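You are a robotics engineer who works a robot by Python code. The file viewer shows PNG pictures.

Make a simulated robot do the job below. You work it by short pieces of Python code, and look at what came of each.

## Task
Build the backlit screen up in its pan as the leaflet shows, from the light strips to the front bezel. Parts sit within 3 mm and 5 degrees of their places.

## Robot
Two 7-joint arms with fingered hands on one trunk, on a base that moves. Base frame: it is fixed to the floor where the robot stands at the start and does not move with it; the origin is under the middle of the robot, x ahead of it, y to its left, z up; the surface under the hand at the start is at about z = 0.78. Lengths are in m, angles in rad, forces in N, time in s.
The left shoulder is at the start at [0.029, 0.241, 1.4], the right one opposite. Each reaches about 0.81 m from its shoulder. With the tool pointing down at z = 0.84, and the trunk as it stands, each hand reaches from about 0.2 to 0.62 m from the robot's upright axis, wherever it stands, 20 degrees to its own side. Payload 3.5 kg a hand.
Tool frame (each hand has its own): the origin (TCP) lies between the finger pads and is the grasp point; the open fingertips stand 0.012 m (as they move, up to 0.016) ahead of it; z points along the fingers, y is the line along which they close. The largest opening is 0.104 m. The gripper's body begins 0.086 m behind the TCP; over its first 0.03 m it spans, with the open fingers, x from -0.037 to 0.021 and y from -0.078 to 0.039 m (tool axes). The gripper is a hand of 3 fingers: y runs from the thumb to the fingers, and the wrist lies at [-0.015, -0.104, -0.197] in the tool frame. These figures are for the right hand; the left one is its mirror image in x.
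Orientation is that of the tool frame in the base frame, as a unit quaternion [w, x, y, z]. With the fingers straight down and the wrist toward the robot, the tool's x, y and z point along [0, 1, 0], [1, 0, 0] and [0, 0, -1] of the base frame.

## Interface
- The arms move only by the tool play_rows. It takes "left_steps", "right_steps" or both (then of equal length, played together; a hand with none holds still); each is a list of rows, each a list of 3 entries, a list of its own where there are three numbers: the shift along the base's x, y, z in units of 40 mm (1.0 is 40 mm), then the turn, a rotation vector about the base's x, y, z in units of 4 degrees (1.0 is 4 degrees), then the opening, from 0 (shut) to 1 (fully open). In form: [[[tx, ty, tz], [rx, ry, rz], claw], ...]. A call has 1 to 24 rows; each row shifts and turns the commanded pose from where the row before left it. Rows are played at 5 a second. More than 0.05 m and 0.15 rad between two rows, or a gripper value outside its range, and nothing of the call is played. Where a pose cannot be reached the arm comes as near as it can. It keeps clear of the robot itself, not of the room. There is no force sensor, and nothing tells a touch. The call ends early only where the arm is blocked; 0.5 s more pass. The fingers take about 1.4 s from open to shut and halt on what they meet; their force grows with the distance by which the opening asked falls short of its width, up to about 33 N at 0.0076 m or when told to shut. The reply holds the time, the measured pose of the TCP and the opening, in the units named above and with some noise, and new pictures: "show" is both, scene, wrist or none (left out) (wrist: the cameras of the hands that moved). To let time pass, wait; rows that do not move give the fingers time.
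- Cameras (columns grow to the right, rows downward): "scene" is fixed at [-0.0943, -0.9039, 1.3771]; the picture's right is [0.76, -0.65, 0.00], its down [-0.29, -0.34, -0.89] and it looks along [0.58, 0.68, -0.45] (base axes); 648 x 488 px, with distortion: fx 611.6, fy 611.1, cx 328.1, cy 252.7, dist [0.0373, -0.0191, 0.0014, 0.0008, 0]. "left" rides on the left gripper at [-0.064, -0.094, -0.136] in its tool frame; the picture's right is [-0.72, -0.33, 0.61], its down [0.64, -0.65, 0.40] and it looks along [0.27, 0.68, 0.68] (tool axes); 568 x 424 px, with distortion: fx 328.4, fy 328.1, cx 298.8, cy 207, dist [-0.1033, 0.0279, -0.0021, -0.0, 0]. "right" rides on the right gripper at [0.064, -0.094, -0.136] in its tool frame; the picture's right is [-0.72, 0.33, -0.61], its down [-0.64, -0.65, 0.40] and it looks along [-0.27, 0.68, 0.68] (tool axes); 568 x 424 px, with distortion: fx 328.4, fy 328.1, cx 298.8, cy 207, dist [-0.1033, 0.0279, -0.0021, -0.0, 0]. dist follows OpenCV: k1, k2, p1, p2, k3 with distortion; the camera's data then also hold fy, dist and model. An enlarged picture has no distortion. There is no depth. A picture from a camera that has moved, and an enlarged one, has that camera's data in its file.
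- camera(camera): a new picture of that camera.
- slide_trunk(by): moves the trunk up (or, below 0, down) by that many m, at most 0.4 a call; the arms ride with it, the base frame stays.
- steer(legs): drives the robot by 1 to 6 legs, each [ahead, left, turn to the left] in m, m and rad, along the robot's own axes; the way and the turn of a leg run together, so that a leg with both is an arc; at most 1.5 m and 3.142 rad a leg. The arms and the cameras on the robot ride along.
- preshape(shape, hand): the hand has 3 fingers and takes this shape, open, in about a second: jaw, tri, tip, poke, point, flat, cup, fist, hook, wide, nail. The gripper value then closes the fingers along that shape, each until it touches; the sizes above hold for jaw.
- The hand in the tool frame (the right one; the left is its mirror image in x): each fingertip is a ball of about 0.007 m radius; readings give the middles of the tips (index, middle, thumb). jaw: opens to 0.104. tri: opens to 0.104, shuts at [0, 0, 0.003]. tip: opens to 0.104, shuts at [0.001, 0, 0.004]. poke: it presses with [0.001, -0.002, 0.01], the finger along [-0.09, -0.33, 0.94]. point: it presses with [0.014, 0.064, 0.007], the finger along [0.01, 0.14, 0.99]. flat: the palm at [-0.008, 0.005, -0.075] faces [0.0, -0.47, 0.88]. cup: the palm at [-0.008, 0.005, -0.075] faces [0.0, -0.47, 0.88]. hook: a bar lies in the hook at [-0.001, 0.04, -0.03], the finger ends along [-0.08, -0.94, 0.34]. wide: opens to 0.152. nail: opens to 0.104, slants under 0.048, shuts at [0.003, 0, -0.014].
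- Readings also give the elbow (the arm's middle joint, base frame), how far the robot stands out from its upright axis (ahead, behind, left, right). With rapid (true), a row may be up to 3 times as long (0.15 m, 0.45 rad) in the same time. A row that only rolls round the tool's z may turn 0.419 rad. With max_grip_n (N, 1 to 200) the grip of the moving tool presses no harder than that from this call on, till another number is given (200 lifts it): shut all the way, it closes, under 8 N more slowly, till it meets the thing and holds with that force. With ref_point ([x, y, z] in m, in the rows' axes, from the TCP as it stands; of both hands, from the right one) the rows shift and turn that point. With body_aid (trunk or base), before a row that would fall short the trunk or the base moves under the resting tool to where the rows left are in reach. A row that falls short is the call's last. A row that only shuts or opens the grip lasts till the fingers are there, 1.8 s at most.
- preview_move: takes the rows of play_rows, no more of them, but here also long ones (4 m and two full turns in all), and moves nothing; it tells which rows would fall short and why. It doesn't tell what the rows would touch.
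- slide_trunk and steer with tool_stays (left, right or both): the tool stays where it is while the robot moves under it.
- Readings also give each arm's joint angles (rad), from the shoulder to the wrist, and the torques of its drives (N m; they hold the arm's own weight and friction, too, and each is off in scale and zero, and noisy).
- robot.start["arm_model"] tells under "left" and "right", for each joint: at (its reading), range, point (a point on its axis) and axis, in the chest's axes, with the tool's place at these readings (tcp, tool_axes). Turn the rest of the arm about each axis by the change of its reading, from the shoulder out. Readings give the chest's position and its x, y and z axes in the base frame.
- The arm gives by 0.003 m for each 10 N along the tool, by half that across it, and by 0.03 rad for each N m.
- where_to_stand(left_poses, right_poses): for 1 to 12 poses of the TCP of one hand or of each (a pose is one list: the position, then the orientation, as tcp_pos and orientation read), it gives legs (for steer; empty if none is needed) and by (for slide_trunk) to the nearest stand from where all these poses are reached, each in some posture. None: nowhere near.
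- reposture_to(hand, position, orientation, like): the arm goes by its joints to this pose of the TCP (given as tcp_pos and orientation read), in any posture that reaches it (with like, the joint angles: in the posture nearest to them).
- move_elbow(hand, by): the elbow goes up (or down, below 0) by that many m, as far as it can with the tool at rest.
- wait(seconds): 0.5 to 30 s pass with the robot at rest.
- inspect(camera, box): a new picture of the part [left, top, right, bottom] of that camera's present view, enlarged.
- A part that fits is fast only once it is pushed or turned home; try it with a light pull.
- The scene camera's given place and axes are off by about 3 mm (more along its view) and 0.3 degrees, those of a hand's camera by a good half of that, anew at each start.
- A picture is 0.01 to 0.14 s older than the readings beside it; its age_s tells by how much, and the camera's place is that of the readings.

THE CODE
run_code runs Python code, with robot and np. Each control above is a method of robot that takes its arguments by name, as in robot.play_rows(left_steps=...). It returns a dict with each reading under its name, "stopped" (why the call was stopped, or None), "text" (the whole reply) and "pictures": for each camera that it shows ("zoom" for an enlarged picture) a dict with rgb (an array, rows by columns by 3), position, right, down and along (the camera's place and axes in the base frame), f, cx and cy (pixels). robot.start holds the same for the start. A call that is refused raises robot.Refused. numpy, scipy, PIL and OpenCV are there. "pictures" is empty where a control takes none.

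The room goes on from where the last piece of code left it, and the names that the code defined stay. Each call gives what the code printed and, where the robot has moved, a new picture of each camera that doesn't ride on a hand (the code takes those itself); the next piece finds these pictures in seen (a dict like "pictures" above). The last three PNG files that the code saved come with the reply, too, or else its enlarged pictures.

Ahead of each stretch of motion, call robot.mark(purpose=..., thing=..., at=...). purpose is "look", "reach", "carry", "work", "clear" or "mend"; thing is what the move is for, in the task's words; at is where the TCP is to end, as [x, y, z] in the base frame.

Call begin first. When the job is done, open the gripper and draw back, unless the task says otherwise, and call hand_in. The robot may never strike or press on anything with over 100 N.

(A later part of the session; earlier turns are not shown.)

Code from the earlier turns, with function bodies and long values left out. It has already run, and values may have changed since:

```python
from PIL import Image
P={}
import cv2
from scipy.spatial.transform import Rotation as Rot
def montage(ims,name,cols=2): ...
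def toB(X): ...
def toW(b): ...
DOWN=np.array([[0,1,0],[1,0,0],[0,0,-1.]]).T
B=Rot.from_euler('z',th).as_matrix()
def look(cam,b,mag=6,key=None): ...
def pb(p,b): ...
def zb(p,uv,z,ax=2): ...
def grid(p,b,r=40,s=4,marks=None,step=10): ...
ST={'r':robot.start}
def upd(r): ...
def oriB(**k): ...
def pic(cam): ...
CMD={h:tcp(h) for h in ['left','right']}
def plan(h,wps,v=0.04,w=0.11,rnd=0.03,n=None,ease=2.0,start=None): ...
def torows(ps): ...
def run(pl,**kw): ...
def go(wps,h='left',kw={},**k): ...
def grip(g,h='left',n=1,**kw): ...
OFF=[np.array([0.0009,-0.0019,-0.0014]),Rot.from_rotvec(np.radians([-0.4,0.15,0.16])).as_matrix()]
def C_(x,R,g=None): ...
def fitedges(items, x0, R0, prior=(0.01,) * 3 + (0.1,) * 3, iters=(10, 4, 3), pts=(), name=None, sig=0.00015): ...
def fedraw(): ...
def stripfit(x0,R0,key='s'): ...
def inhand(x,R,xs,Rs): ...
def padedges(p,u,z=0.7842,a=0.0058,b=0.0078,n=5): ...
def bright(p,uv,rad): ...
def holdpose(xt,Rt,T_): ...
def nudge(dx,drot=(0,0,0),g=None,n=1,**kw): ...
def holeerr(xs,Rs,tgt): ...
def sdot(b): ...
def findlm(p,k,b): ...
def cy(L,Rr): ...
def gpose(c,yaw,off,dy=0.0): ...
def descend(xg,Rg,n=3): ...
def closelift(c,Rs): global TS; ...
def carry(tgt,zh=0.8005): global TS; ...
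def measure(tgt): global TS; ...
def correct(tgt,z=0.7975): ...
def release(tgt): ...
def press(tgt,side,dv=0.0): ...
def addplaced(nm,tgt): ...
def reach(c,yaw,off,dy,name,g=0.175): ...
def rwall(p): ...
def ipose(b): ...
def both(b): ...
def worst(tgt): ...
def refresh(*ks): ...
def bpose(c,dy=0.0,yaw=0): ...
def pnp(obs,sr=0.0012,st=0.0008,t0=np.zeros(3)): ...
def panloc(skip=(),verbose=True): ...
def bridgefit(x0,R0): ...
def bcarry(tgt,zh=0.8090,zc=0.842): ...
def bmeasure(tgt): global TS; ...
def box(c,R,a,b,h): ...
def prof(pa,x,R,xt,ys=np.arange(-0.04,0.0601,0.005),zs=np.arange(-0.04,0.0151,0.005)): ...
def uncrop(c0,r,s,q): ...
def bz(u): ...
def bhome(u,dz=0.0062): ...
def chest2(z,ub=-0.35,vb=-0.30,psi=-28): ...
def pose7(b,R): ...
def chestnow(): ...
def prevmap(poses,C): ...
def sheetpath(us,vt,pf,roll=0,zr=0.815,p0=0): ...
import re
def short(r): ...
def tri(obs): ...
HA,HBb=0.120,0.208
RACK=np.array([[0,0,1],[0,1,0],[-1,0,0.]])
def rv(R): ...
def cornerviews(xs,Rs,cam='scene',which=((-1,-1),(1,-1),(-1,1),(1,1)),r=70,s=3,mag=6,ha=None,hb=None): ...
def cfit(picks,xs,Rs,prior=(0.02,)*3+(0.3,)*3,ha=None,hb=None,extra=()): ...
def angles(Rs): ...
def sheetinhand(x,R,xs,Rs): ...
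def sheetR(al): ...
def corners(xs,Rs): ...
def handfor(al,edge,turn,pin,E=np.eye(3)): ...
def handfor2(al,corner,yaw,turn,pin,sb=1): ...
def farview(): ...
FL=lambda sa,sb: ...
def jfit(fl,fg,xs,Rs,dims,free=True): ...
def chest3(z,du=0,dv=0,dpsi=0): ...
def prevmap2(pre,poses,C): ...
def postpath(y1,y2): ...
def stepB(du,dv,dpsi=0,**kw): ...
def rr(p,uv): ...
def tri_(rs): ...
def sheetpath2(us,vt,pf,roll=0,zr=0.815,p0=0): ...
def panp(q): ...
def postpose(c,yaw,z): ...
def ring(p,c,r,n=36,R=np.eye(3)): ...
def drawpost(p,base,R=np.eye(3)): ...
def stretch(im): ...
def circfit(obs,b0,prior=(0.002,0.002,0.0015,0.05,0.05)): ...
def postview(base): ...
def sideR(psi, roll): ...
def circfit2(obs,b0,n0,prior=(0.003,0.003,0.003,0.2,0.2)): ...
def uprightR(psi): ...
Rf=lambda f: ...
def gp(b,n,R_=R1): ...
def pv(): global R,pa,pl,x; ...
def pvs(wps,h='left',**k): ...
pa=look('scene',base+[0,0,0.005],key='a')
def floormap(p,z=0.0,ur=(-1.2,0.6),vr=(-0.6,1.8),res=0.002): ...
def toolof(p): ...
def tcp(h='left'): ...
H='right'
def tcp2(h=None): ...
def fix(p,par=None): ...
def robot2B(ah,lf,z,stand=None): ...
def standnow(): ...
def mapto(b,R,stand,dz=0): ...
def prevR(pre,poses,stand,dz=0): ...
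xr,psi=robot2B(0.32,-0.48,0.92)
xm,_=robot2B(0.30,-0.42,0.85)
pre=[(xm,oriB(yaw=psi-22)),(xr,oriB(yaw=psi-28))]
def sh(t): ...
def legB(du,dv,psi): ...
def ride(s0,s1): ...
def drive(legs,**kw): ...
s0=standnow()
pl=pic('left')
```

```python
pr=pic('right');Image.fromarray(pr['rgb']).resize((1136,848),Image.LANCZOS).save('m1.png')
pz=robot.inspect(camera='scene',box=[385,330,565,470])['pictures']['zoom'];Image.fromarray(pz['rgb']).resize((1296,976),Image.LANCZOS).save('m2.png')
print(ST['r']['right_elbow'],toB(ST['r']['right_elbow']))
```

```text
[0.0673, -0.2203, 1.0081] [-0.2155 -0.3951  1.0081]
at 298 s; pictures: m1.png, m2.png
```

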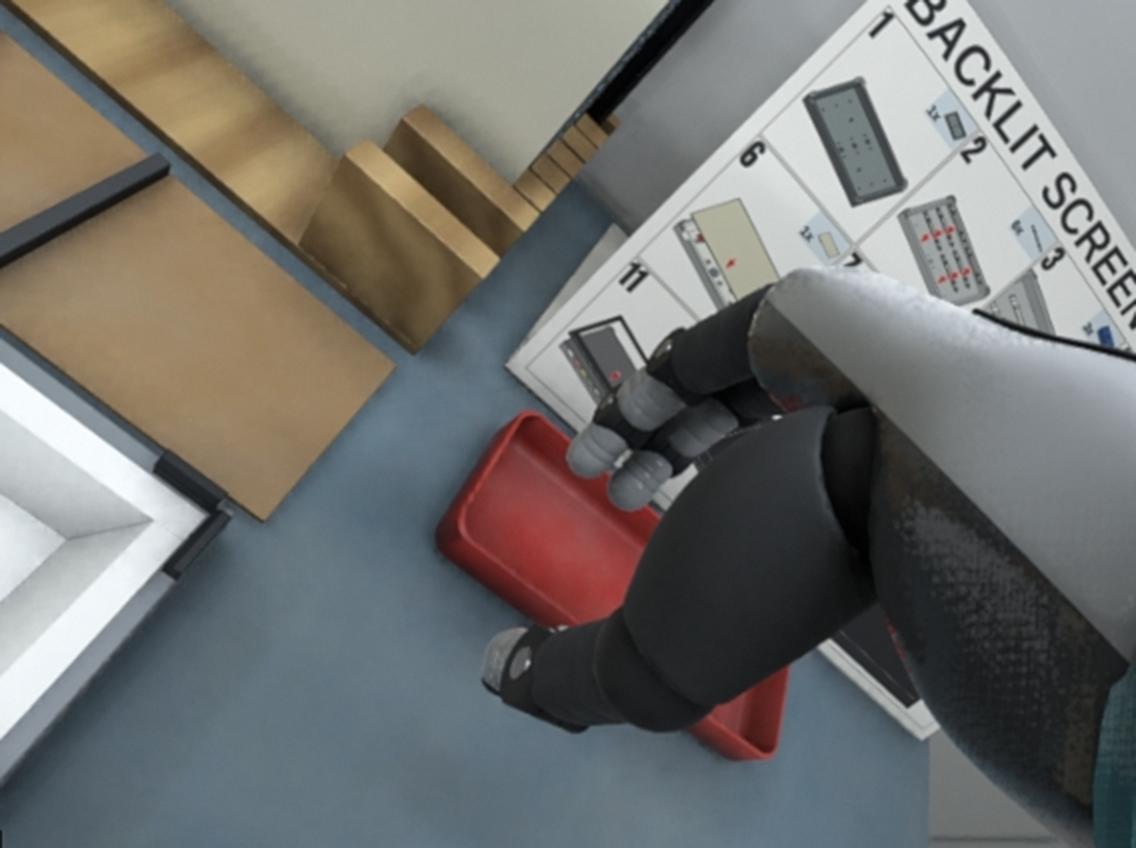

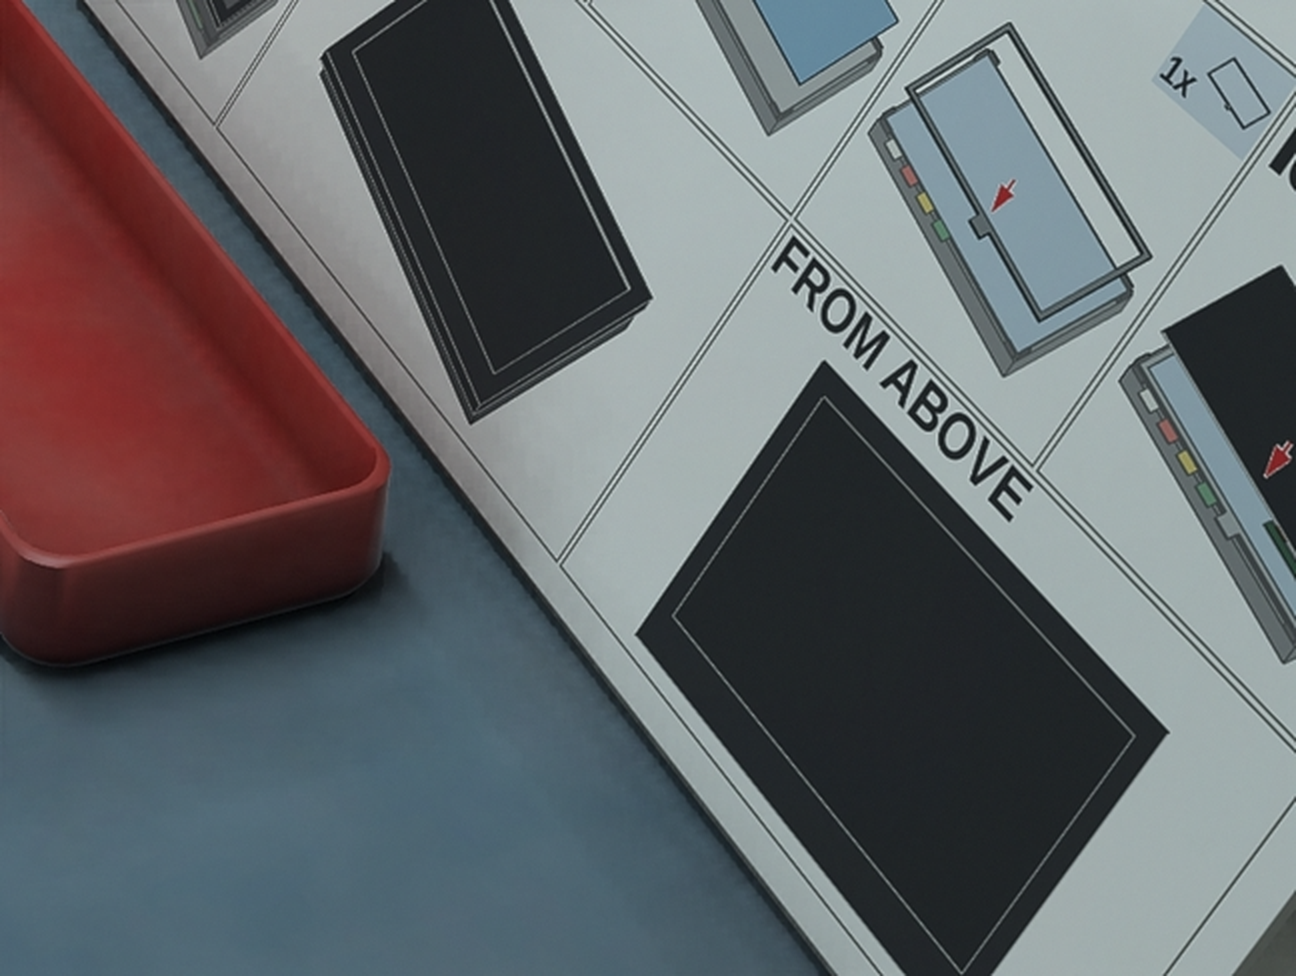

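```python
def Zc(cam,box,key=None):
    p=robot.inspect(camera=cam,box=[float(t) for t in box])['pictures']['zoom'];p['cam']=cam
    if key:P[key]=p
    return p
a=Zc('right',[52,215,147,286],'gFR');b=Zc('right',[260,140,355,211]);c=Zc('right',[240,35,335,106],'rackR');d=Zc('scene',[385,285,439,326])
montage([cv2.resize(i['rgb'],(648,488)) for i in (a,b,c,d)],'m1.png')
q=dict(a);im=a['rgb'].copy()
pts=[panp([0.1214,-0.209,0.8235]),panp([0.127,-0.215,0.8137]),panp([0.12,-0.208,0.815])]
print([pb(a,p_) for p_ in pts])
montage([grid(a,panp([0.1214,-0.209,0.8200]),200,2,marks=[pb(a,p_) for p_ in pts],step=20)],'m2.png',cols=1)
```

```text
[array([350.0259, 220.2011]), array([407.3862, 238.7284]), array([320.517 , 244.9897])]
at 298 s; pictures: m1.png, m2.png
```

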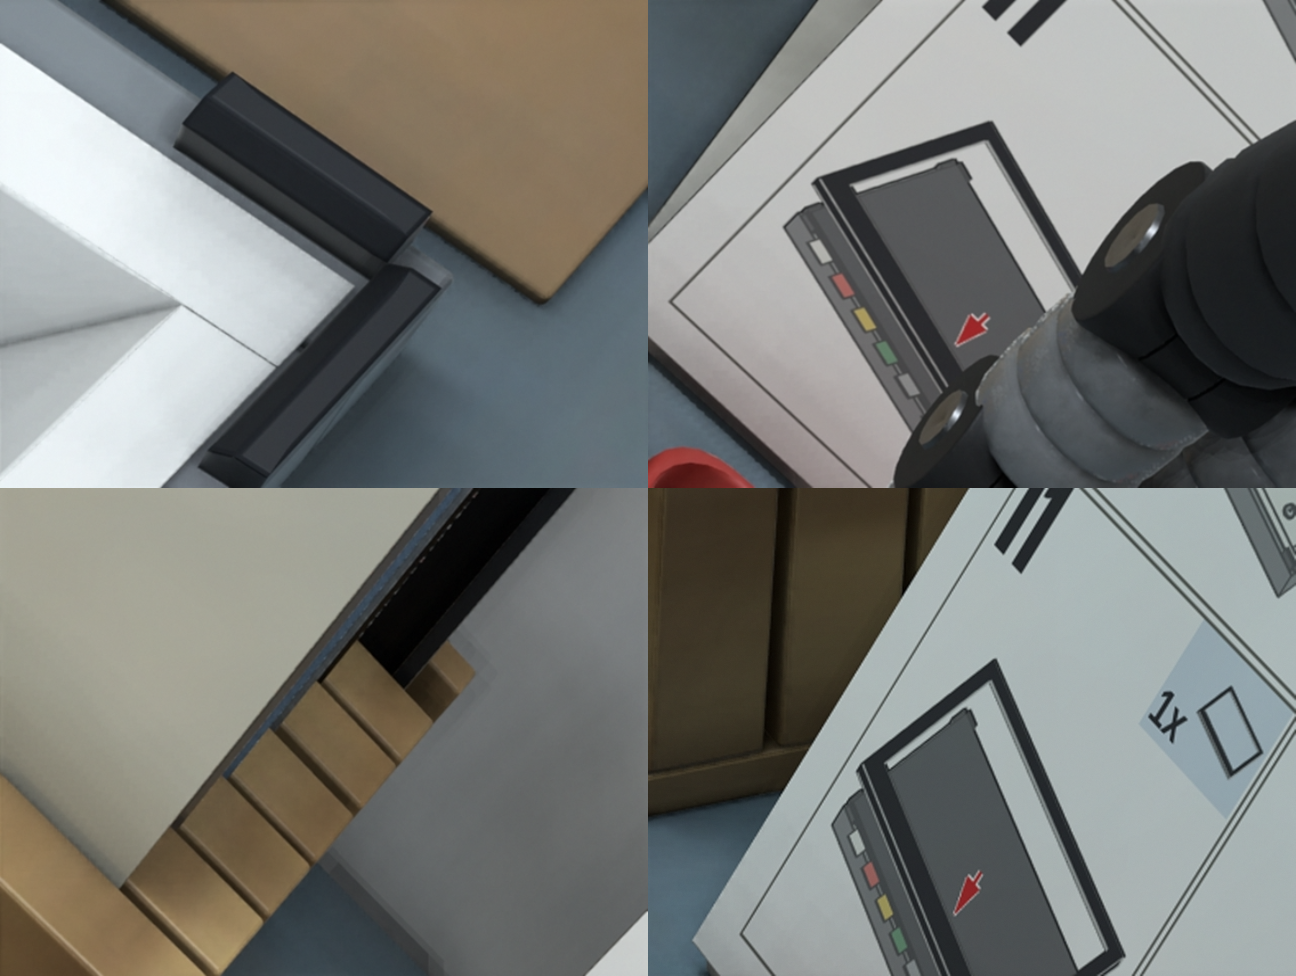

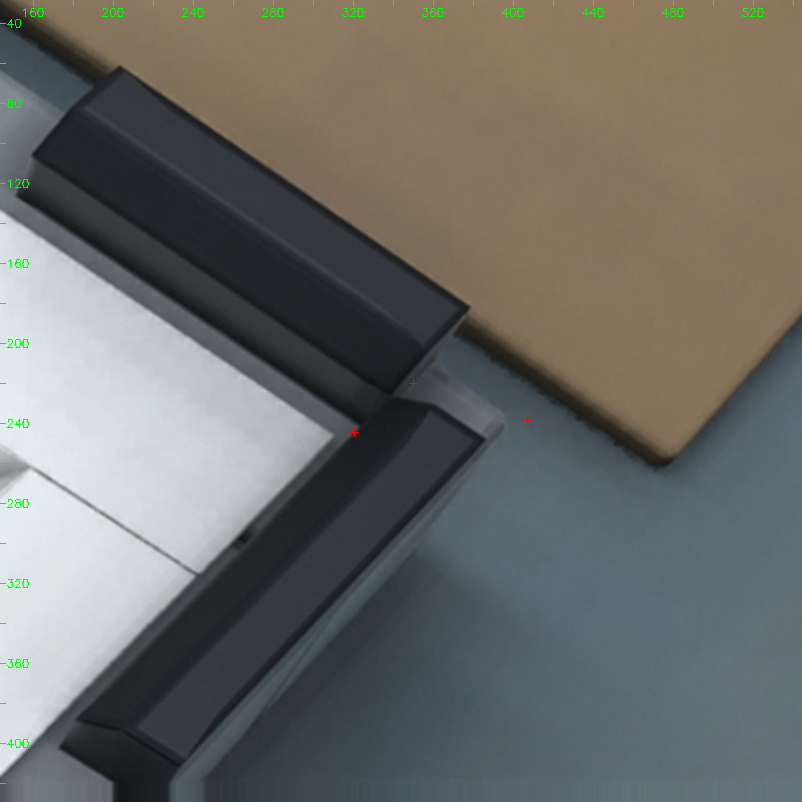

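```python
s0=standnow()
r=drive([legB(-0.356-s0[0],0.557-s0[1],s0[2])])
x,R=tcp2();print(x,rv(R@DOWN.T),CMD['right'][0],rv(CMD['right'][1]@DOWN.T),chestnow()[0])
pr=pic('right');Image.fromarray(pr['rgb']).resize((1136,848),Image.LANCZOS).save('m1.png')
```

```text
stand [-0.3626  0.5608 27.6171] 301.3 [0.382, 0.287, 0.585, 0.533]
[0.1484 0.2841 0.9214] [-0.02 -0.26  0.11] [0.1434 0.2838 0.92  ] [ 0.    0.   -0.38] [0.2989 0.732  1.2405]
at 301 s; pictures: scene, m1.png
```

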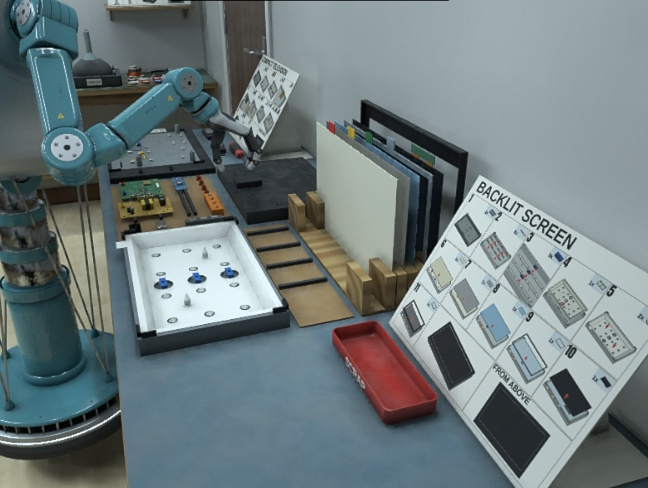

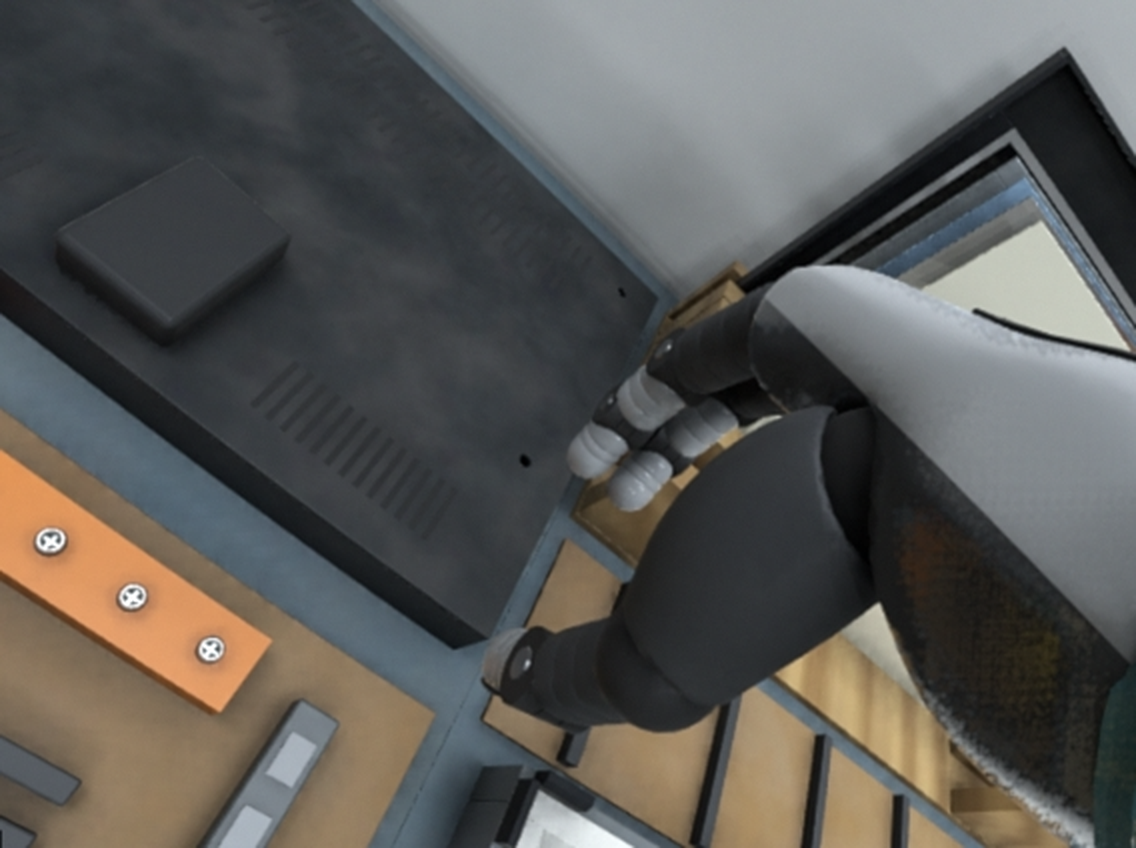

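```python
CMD['right']=(np.array([0.1487,0.2843,0.921]),oriB(yaw=0.07))
def setoff(x,R):OFF[0]=x-CMD[H][0];OFF[1]=R@CMD[H][1].T
def goR(wps,kw={},**k):return run({H:plan(H,wps,**k)},**kw)
def nudge(dx,drot=(0,0,0),g=None,n=1,**kw):
    x0,R0=CMD[H];return goR([(x0+np.array(dx),Rot.from_rotvec(np.radians(drot)).as_matrix()@R0,g)],n=n,kw=kw)
wps=[([0.22,0.17,1.07],oriB(),0.25),([0.324,0.1125,1.075],oriB(),0.15)]
print(pvs(wps,h=H,rnd=0.05))
robot.mark(purpose='reach',thing='diffuser (red tab)',at=[float(t) for t in toW([0.3265,0.1125,1.043])])
r=goR(wps,rnd=0.05,kw=dict(max_grip_n=200))
x,R=tcp2()
def tabview(us,vt,zt=1.048,w=0.016,l=0.0205,mag=4):
    global pa,ph
    c=np.array([us,vt,zt-0.008]);pa=look('scene',c,key='a');ph=look(H,c,mag=mag,key='h')
    mk=[[us,vt+a,zt-b] for a in(-w,w) for b in(0,l)]
    montage([grid(pa,c,80,4,marks=[pb(pa,m) for m in mk]),grid(ph,c,160,2,marks=[pb(ph,m) for m in mk],step=20)],'m1.png')
tabview(0.3265,0.110)
Image.fromarray(pic(H)['rgb']).resize((1136,848),Image.LANCZOS).save('m2.png')
```

```text
(10, 'every row is in reach')
right rows 10 t 303.7 at [0.3226 0.1134 1.0719] err mm [-1.39  0.92 -3.09] deg [ 0.16 -0.12  0.2 ] w 0.0145 q [ 0.06  1.33  0.55  1.24  1.16 -1.3   0.  ]
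at 304 s; pictures: scene, m1.png, m2.png
```

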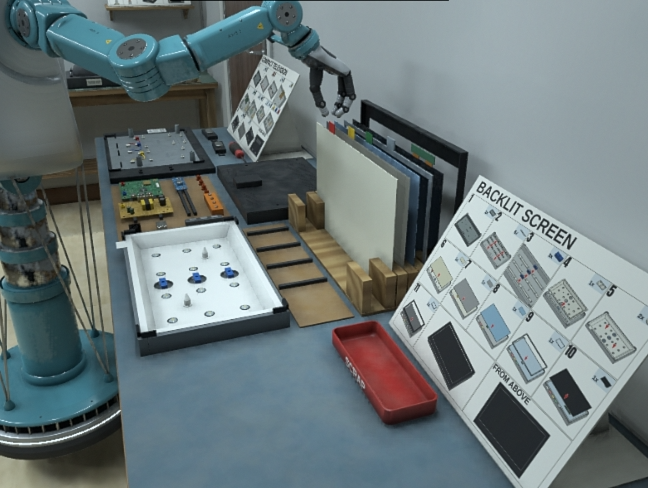

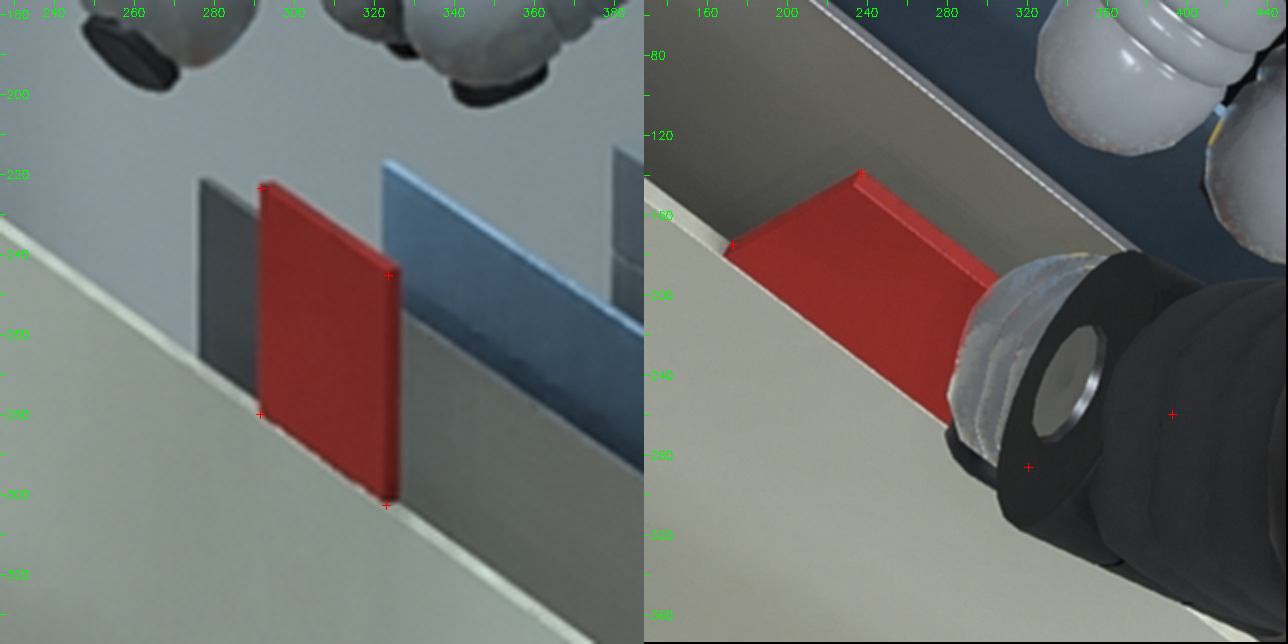

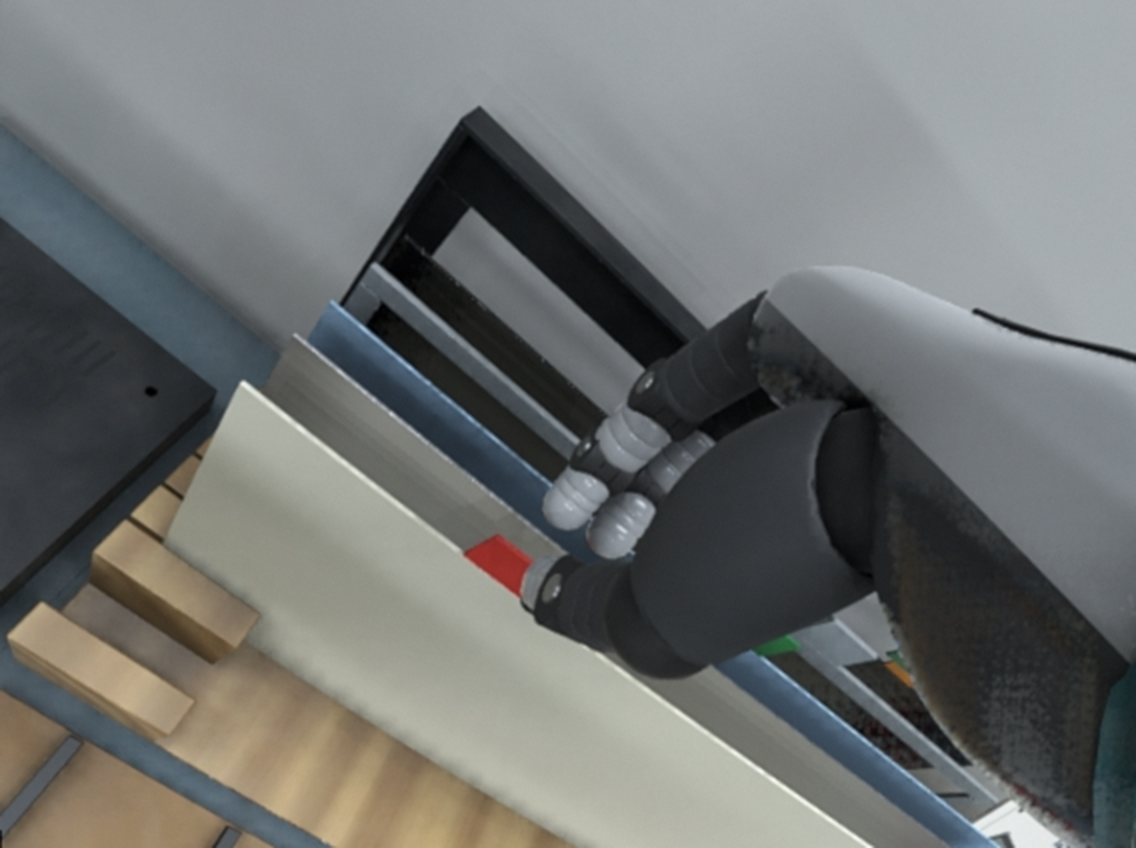

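```python
print(tri([(pa,(291.7,222.7)),(ph,(233.5,143.5))]),x)
a1=look('scene',[0.37,0.208,1.025],key='sL');a2=look('scene',[0.44,0.21,1.045],key='sB');a3=look('scene',[0.44,-0.21,1.045],key='sBR');a4=look('scene',[0.37,-0.208,1.025],key='sR')
h1=look(H,[0.365,0.208,1.025],mag=4,key='hL');h2=look(H,[0.44,0.21,1.045],mag=5,key='hB')
def full(p,s=2,step=20,marks=()):
    im=cv2.resize(p['rgb'],None,fx=s,fy=s,interpolation=cv2.INTER_CUBIC);Hh,W=p['rgb'].shape[:2]
    for a in range(0,W,step):
        t=int((a+0.5)*s);cv2.line(im,(t,0),(t,6),(0,255,0),1)
        if a%(2*step)==0:cv2.putText(im,str(a),(t-12,18),0,0.4,(0,255,0),1)
    for a in range(0,Hh,step):
        t=int((a+0.5)*s);cv2.line(im,(0,t),(6,t),(0,255,0),1)
        if a%(2*step)==0:cv2.putText(im,str(a),(8,t+4),0,0.4,(0,255,0),1)
    for m in marks:cv2.drawMarker(im,(int(round((m[0]+.5)*s-.5)),int(round((m[1]+.5)*s-.5))),(255,0,0),cv2.MARKER_CROSS,9,1)
    return im
def gam(p,g=0.55):
    q=dict(p);q['rgb']=(255*(p['rgb']/255.)**g).astype(np.uint8);return q
Image.fromarray(full(gam(a2))).save('m1.png');Image.fromarray(full(gam(h2))).save('m2.png');Image.fromarray(full(gam(h1,0.8))).save('m3.png')
```

```text
(array([0.3259, 0.1261, 1.0482]), np.float64(0.9744650554822775)) [0.3229 0.1135 1.0727]
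at 304 s; pictures: m1.png, m2.png, m3.png
```

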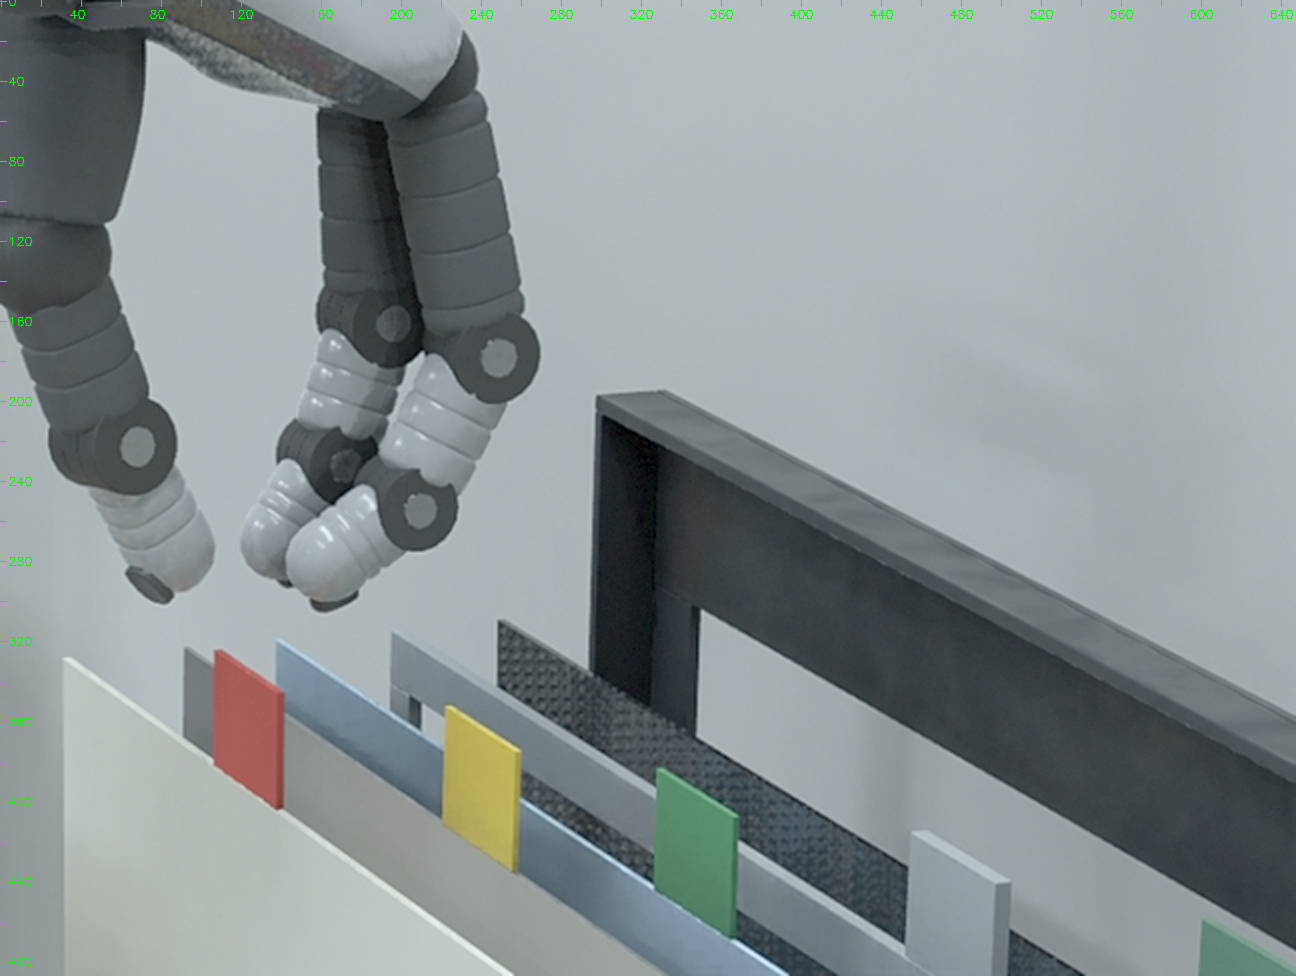

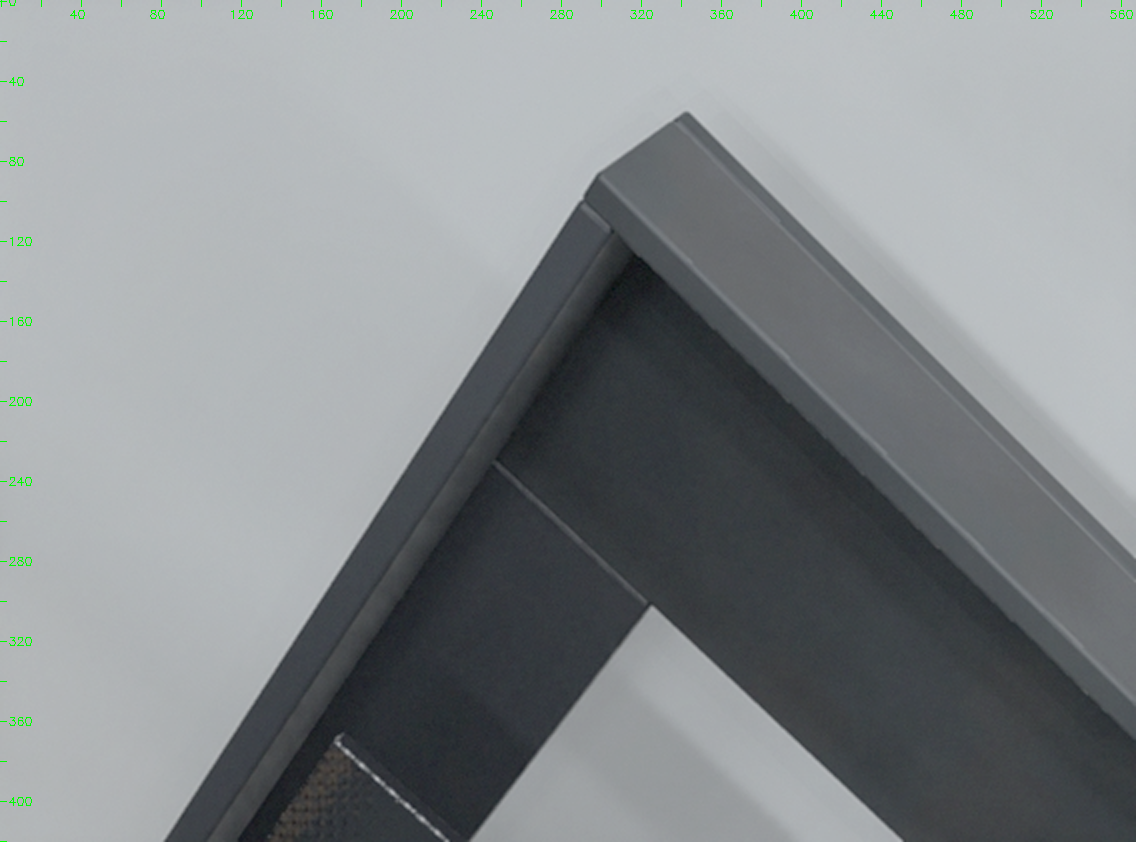

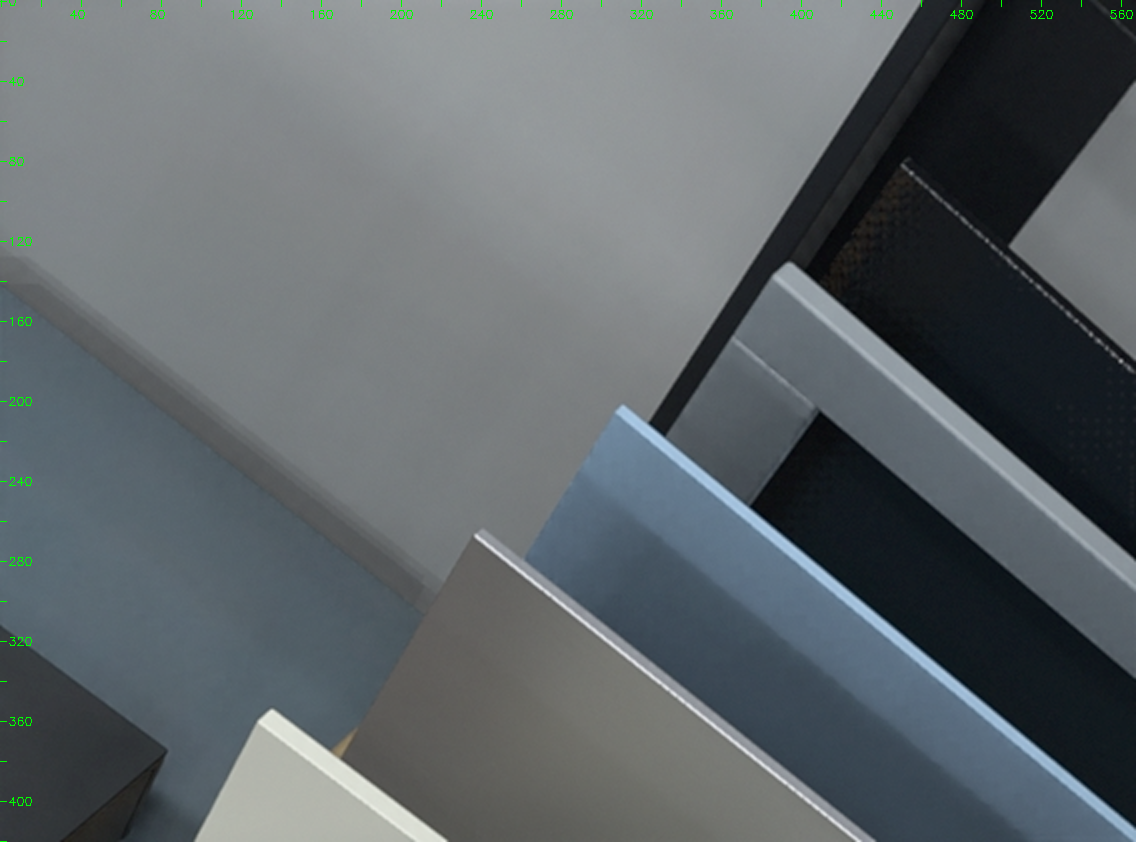

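```python
for nm,s_,f_,b_ in(('dif',(31.5,329.5),(128.7,360),(135.5,354.3)),('grey',(92,324),(236.7,267.5),(240.5,264)),('blue',(138,320),(307.5,205),(311,202)),('frame',(195.5,316.5),(386.5,137.5),(394.5,130.5)),('panel',(249,310),(450,82),(453,79))):
    X,e=tri([(a2,s_),(h1,f_)]);Xb=zb(h1,b_,X[2]);print(nm,X,round(e,2),'thick',((Xb-X)*1000).round(2))
Xf,e=tri([(a2,(298,197.5)),(h2,(299.5,87))]);print('bezel skirt corner',Xf,e)
Xb,e=tri([(a2,(332.5,194.5)),(h2,(343.5,55.7))]);print('bezel face corner',Xb,e)
Xw_,e=tri([(a2,(349.5,304)),(h2,(325.5,302.5))]);print('window corner',Xw_,e)
print('skirt inner corner',zb(h2,(306,115),Xf[0],ax=0),'plate inner',zb(h2,(337.5,60.5),Xf[2]))
print('frame window corner',zb(h1,(407.5,203.5),0.3915,ax=0))
Image.fromarray(full(gam(a3))).save('m1.png');Image.fromarray(full(gam(a4,0.7))).save('m2.png')
```

```text
dif [0.326  0.2084 1.0269] 1.05 thick [0.81 0.04 0.  ]
grey [0.3503 0.2083 1.0269] 1.13 thick [0.3  0.07 0.  ]
blue [0.3692 0.2085 1.0268] 1.06 thick [0.32 0.02 0.  ]
frame [0.393  0.2085 1.0263] 0.59 thick [2.25 0.01 0.  ]
panel [0.4151 0.2085 1.0268] 1.08 thick [0.43 0.05 0.  ]
bezel skirt corner [0.4394 0.2198 1.0659] 0.813629363579556
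bezel face corner [0.4539 0.2198 1.066 ] 0.8571885208742501
window corner [0.4534 0.1996 1.028 ] 1.1510910761775133
skirt inner corner [0.4394 0.2169 1.0626] plate inner [0.4511 0.2197 1.0659]
frame window corner [0.3915 0.1986 1.0172]
at 304 s; pictures: m1.png, m2.png
```

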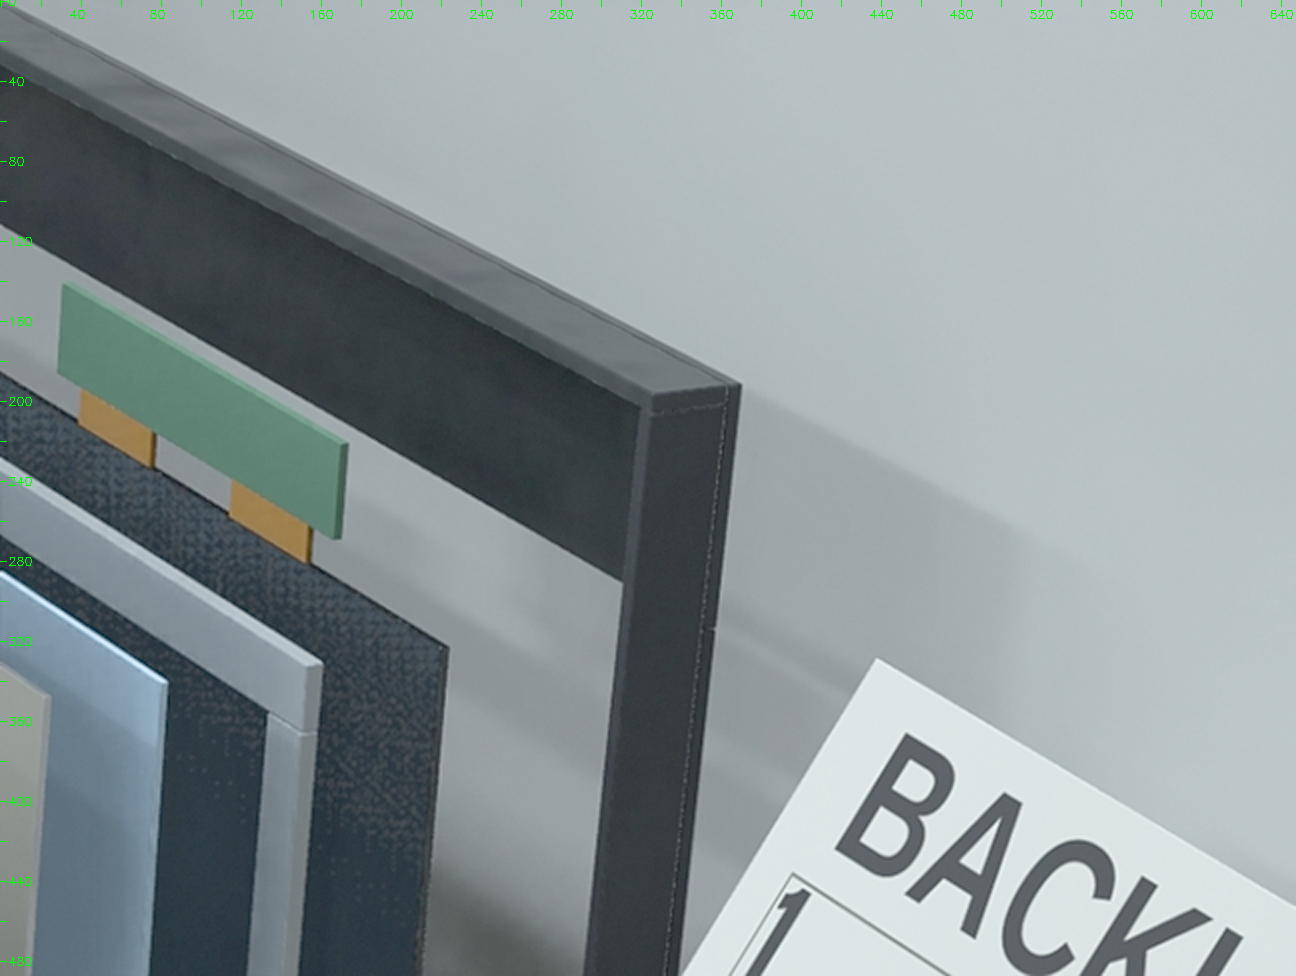

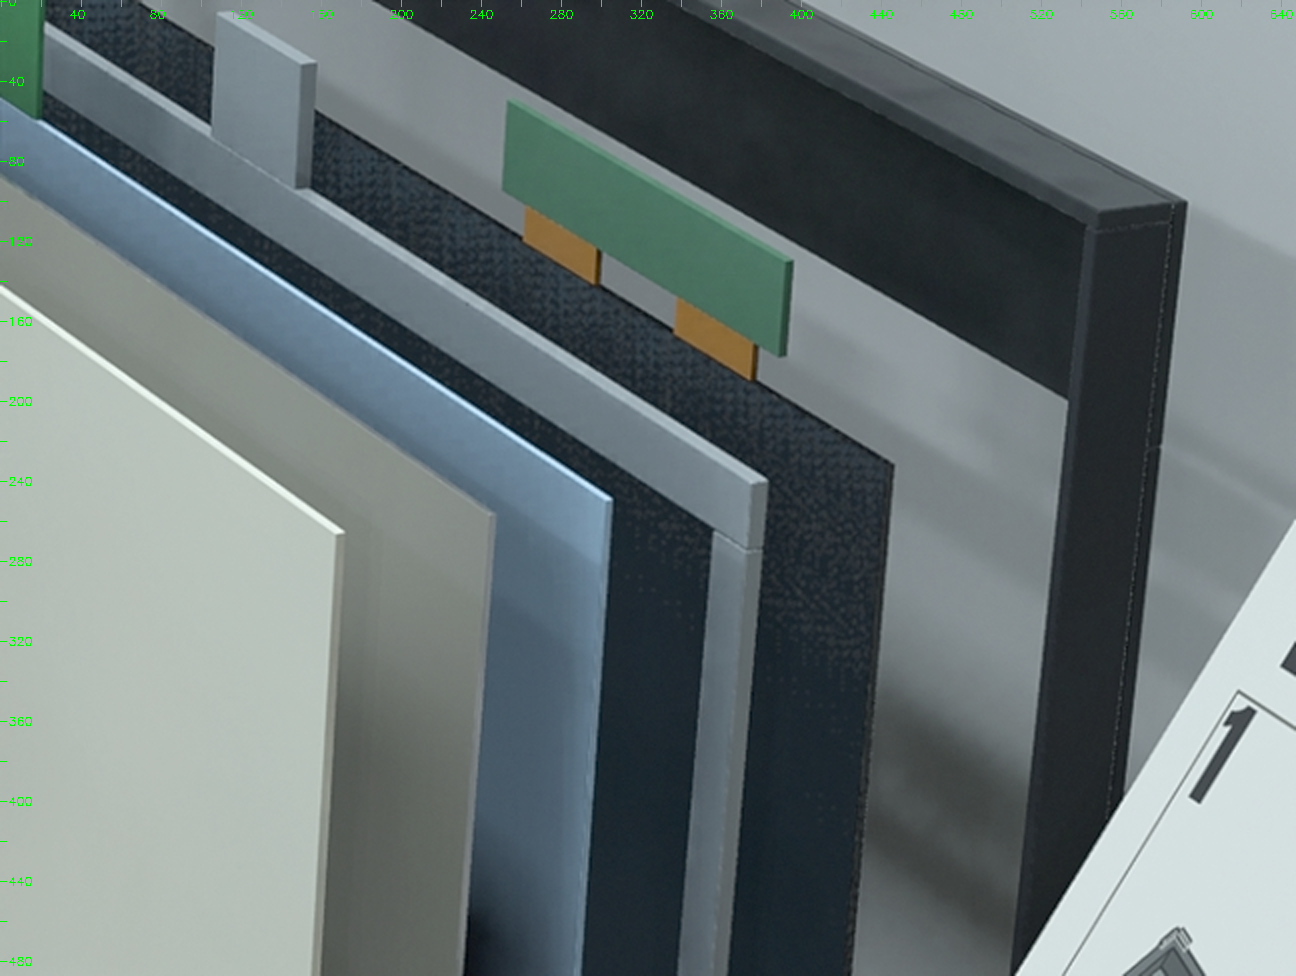

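```python
x,R=tcp2();setoff(x,R);print(OFF[0]*1000,rv(OFF[1]))
xg=np.array([0.3272,0.1127,1.0437])
r=goR([C_(xg+[0,0,0.016],oriB()),C_(xg,oriB())],n=4,rnd=0.006)
x,R=tcp2();print(((x-xg)*1000).round(1),rv(R@DOWN.T),r['right_fingertips'])
tabview(0.326,0.110,zt=1.0477)
```

```text
[-1.1277  1.0139 -2.2932] [ 0.16 -0.12  0.2 ]
right rows 4 t 304.8 at [0.3275 0.1117 1.044 ] err mm [-0.83 -0.03 -1.97] deg [ 0.33 -0.43  0.31] w 0.0148 q [ 0.03  1.31  0.5   1.22  1.17 -1.21 -0.01]
[ 0.1 -1.3  1.4] [ 0.16 -0.31  0.11] [[0.0056, 0.0148, 0.004], [-0.0114, 0.0152, 0.0044], [-0.0002, -0.0152, 0.0033]]
at 305 s; pictures: scene, m1.png
```

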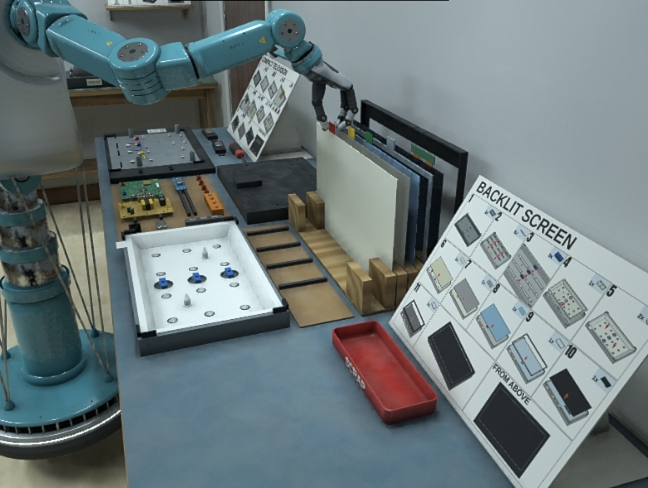

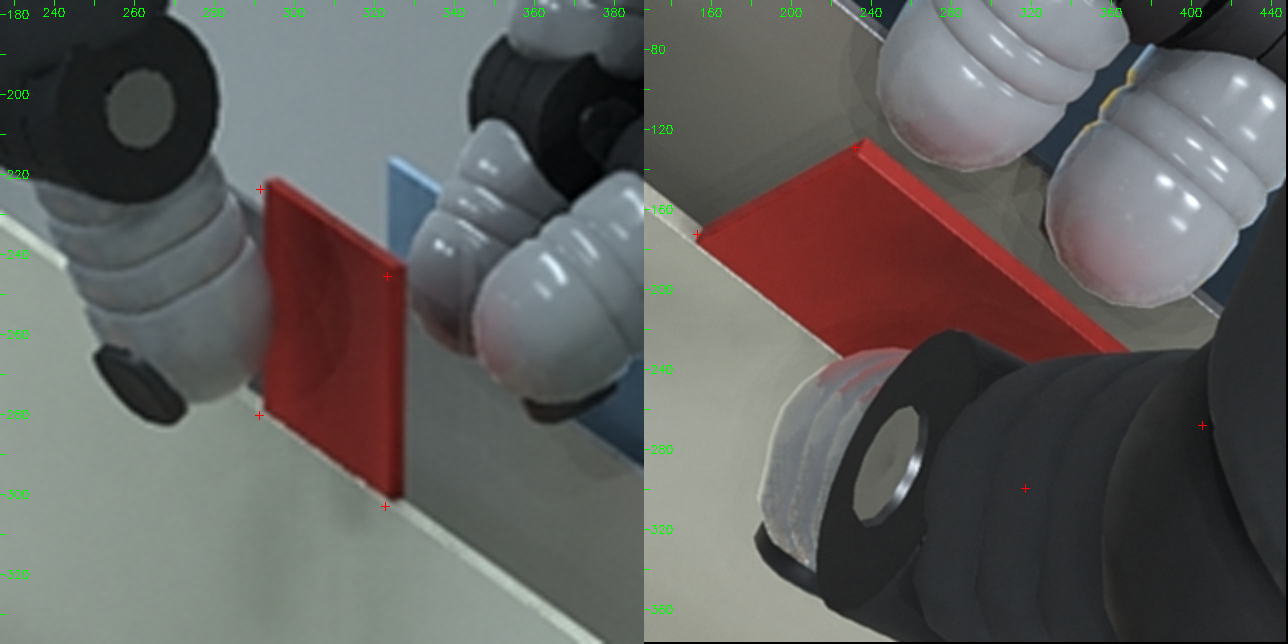

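```python
print('thumb ball',zb(pa,(275,258),0.312,ax=0),'middle ball',zb(pa,(364.5,258),0.3425,ax=0))
r=nudge([0,0.0005,-0.0005],g=0.08,n=1)
r=grip(0.0,h=H)
xa,Ra=tcp2();print(xa,r['right_fingertips'])
robot.mark(purpose='carry',thing='diffuser (red tab)',at=[float(t) for t in toW([-0.135,0.111,0.818])])
r=nudge([0,0,0.05],drot=(3,0,0),n=5)
x,R=tcp2();print(x,rv(R@DOWN.T),r['right_fingertips'],r['right_joint torques'])
xs=np.array([0.3267,0,0.907])+(x-xa);Rs=RACK.copy();print(RACK,sheetR(0))
pa=look('scene',xs,mag=2.4,key='a');Image.fromarray(full(pa,marks=[pb(pa,xs+Rs@[a*HA,b*HBb,0]) for a in(-1,1) for b in(-1,1)])).save('m1.png')
Image.fromarray(pic(H)['rgb']).resize((1136,848),Image.LANCZOS).save('m2.png')
```

```text
thumb ball [0.312  0.1053 1.0418] middle ball [0.3425 0.0967 1.0413]
right rows 1 t 306.1 at [0.3276 0.1131 1.0451] err mm [-0.76  0.91 -0.44] deg [ 0.13 -0.25  0.32] w 0.0062 q [ 0.04  1.31  0.49  1.22  1.17 -1.21 -0.  ]
right rows 1 t 307.0 at [0.3276 0.1129 1.0447] err mm [-0.77  0.74 -0.81] deg [ 0.14 -0.21  0.32] w 0.0 q [ 0.04  1.31  0.49  1.22  1.17 -1.21 -0.  ]
[0.3274 0.1128 1.0451] [[0.0056, 0.0043, 0.0036], [-0.0108, 0.006, 0.0036], [0.0002, -0.0046, 0.0026]]
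right rows 5 t 308.4 at [0.3279 0.113  1.0947] err mm [-0.38  0.78 -0.79] deg [ 0.28 -0.3   0.3 ] w 0.0 q [ 0.12  1.41  0.46  1.16  1.27 -1.28 -0.01]
[0.3276 0.1125 1.0949] [ 3.12 -0.17  0.11] [[0.0053, 0.0055, 0.0034], [-0.0145, 0.006, 0.0031], [-0.0004, -0.0054, 0.0026]] [6.26, 15.74, 5.31, 2.13, 0.13, 0.61, -0.04]
[[ 0.  0.  1.]
 [ 0.  1.  0.]
 [-1.  0.  0.]] [[ 0.  0.  1.]
 [ 0.  1.  0.]
 [-1.  0.  0.]]
at 308 s; pictures: scene, m1.png, m2.png
```

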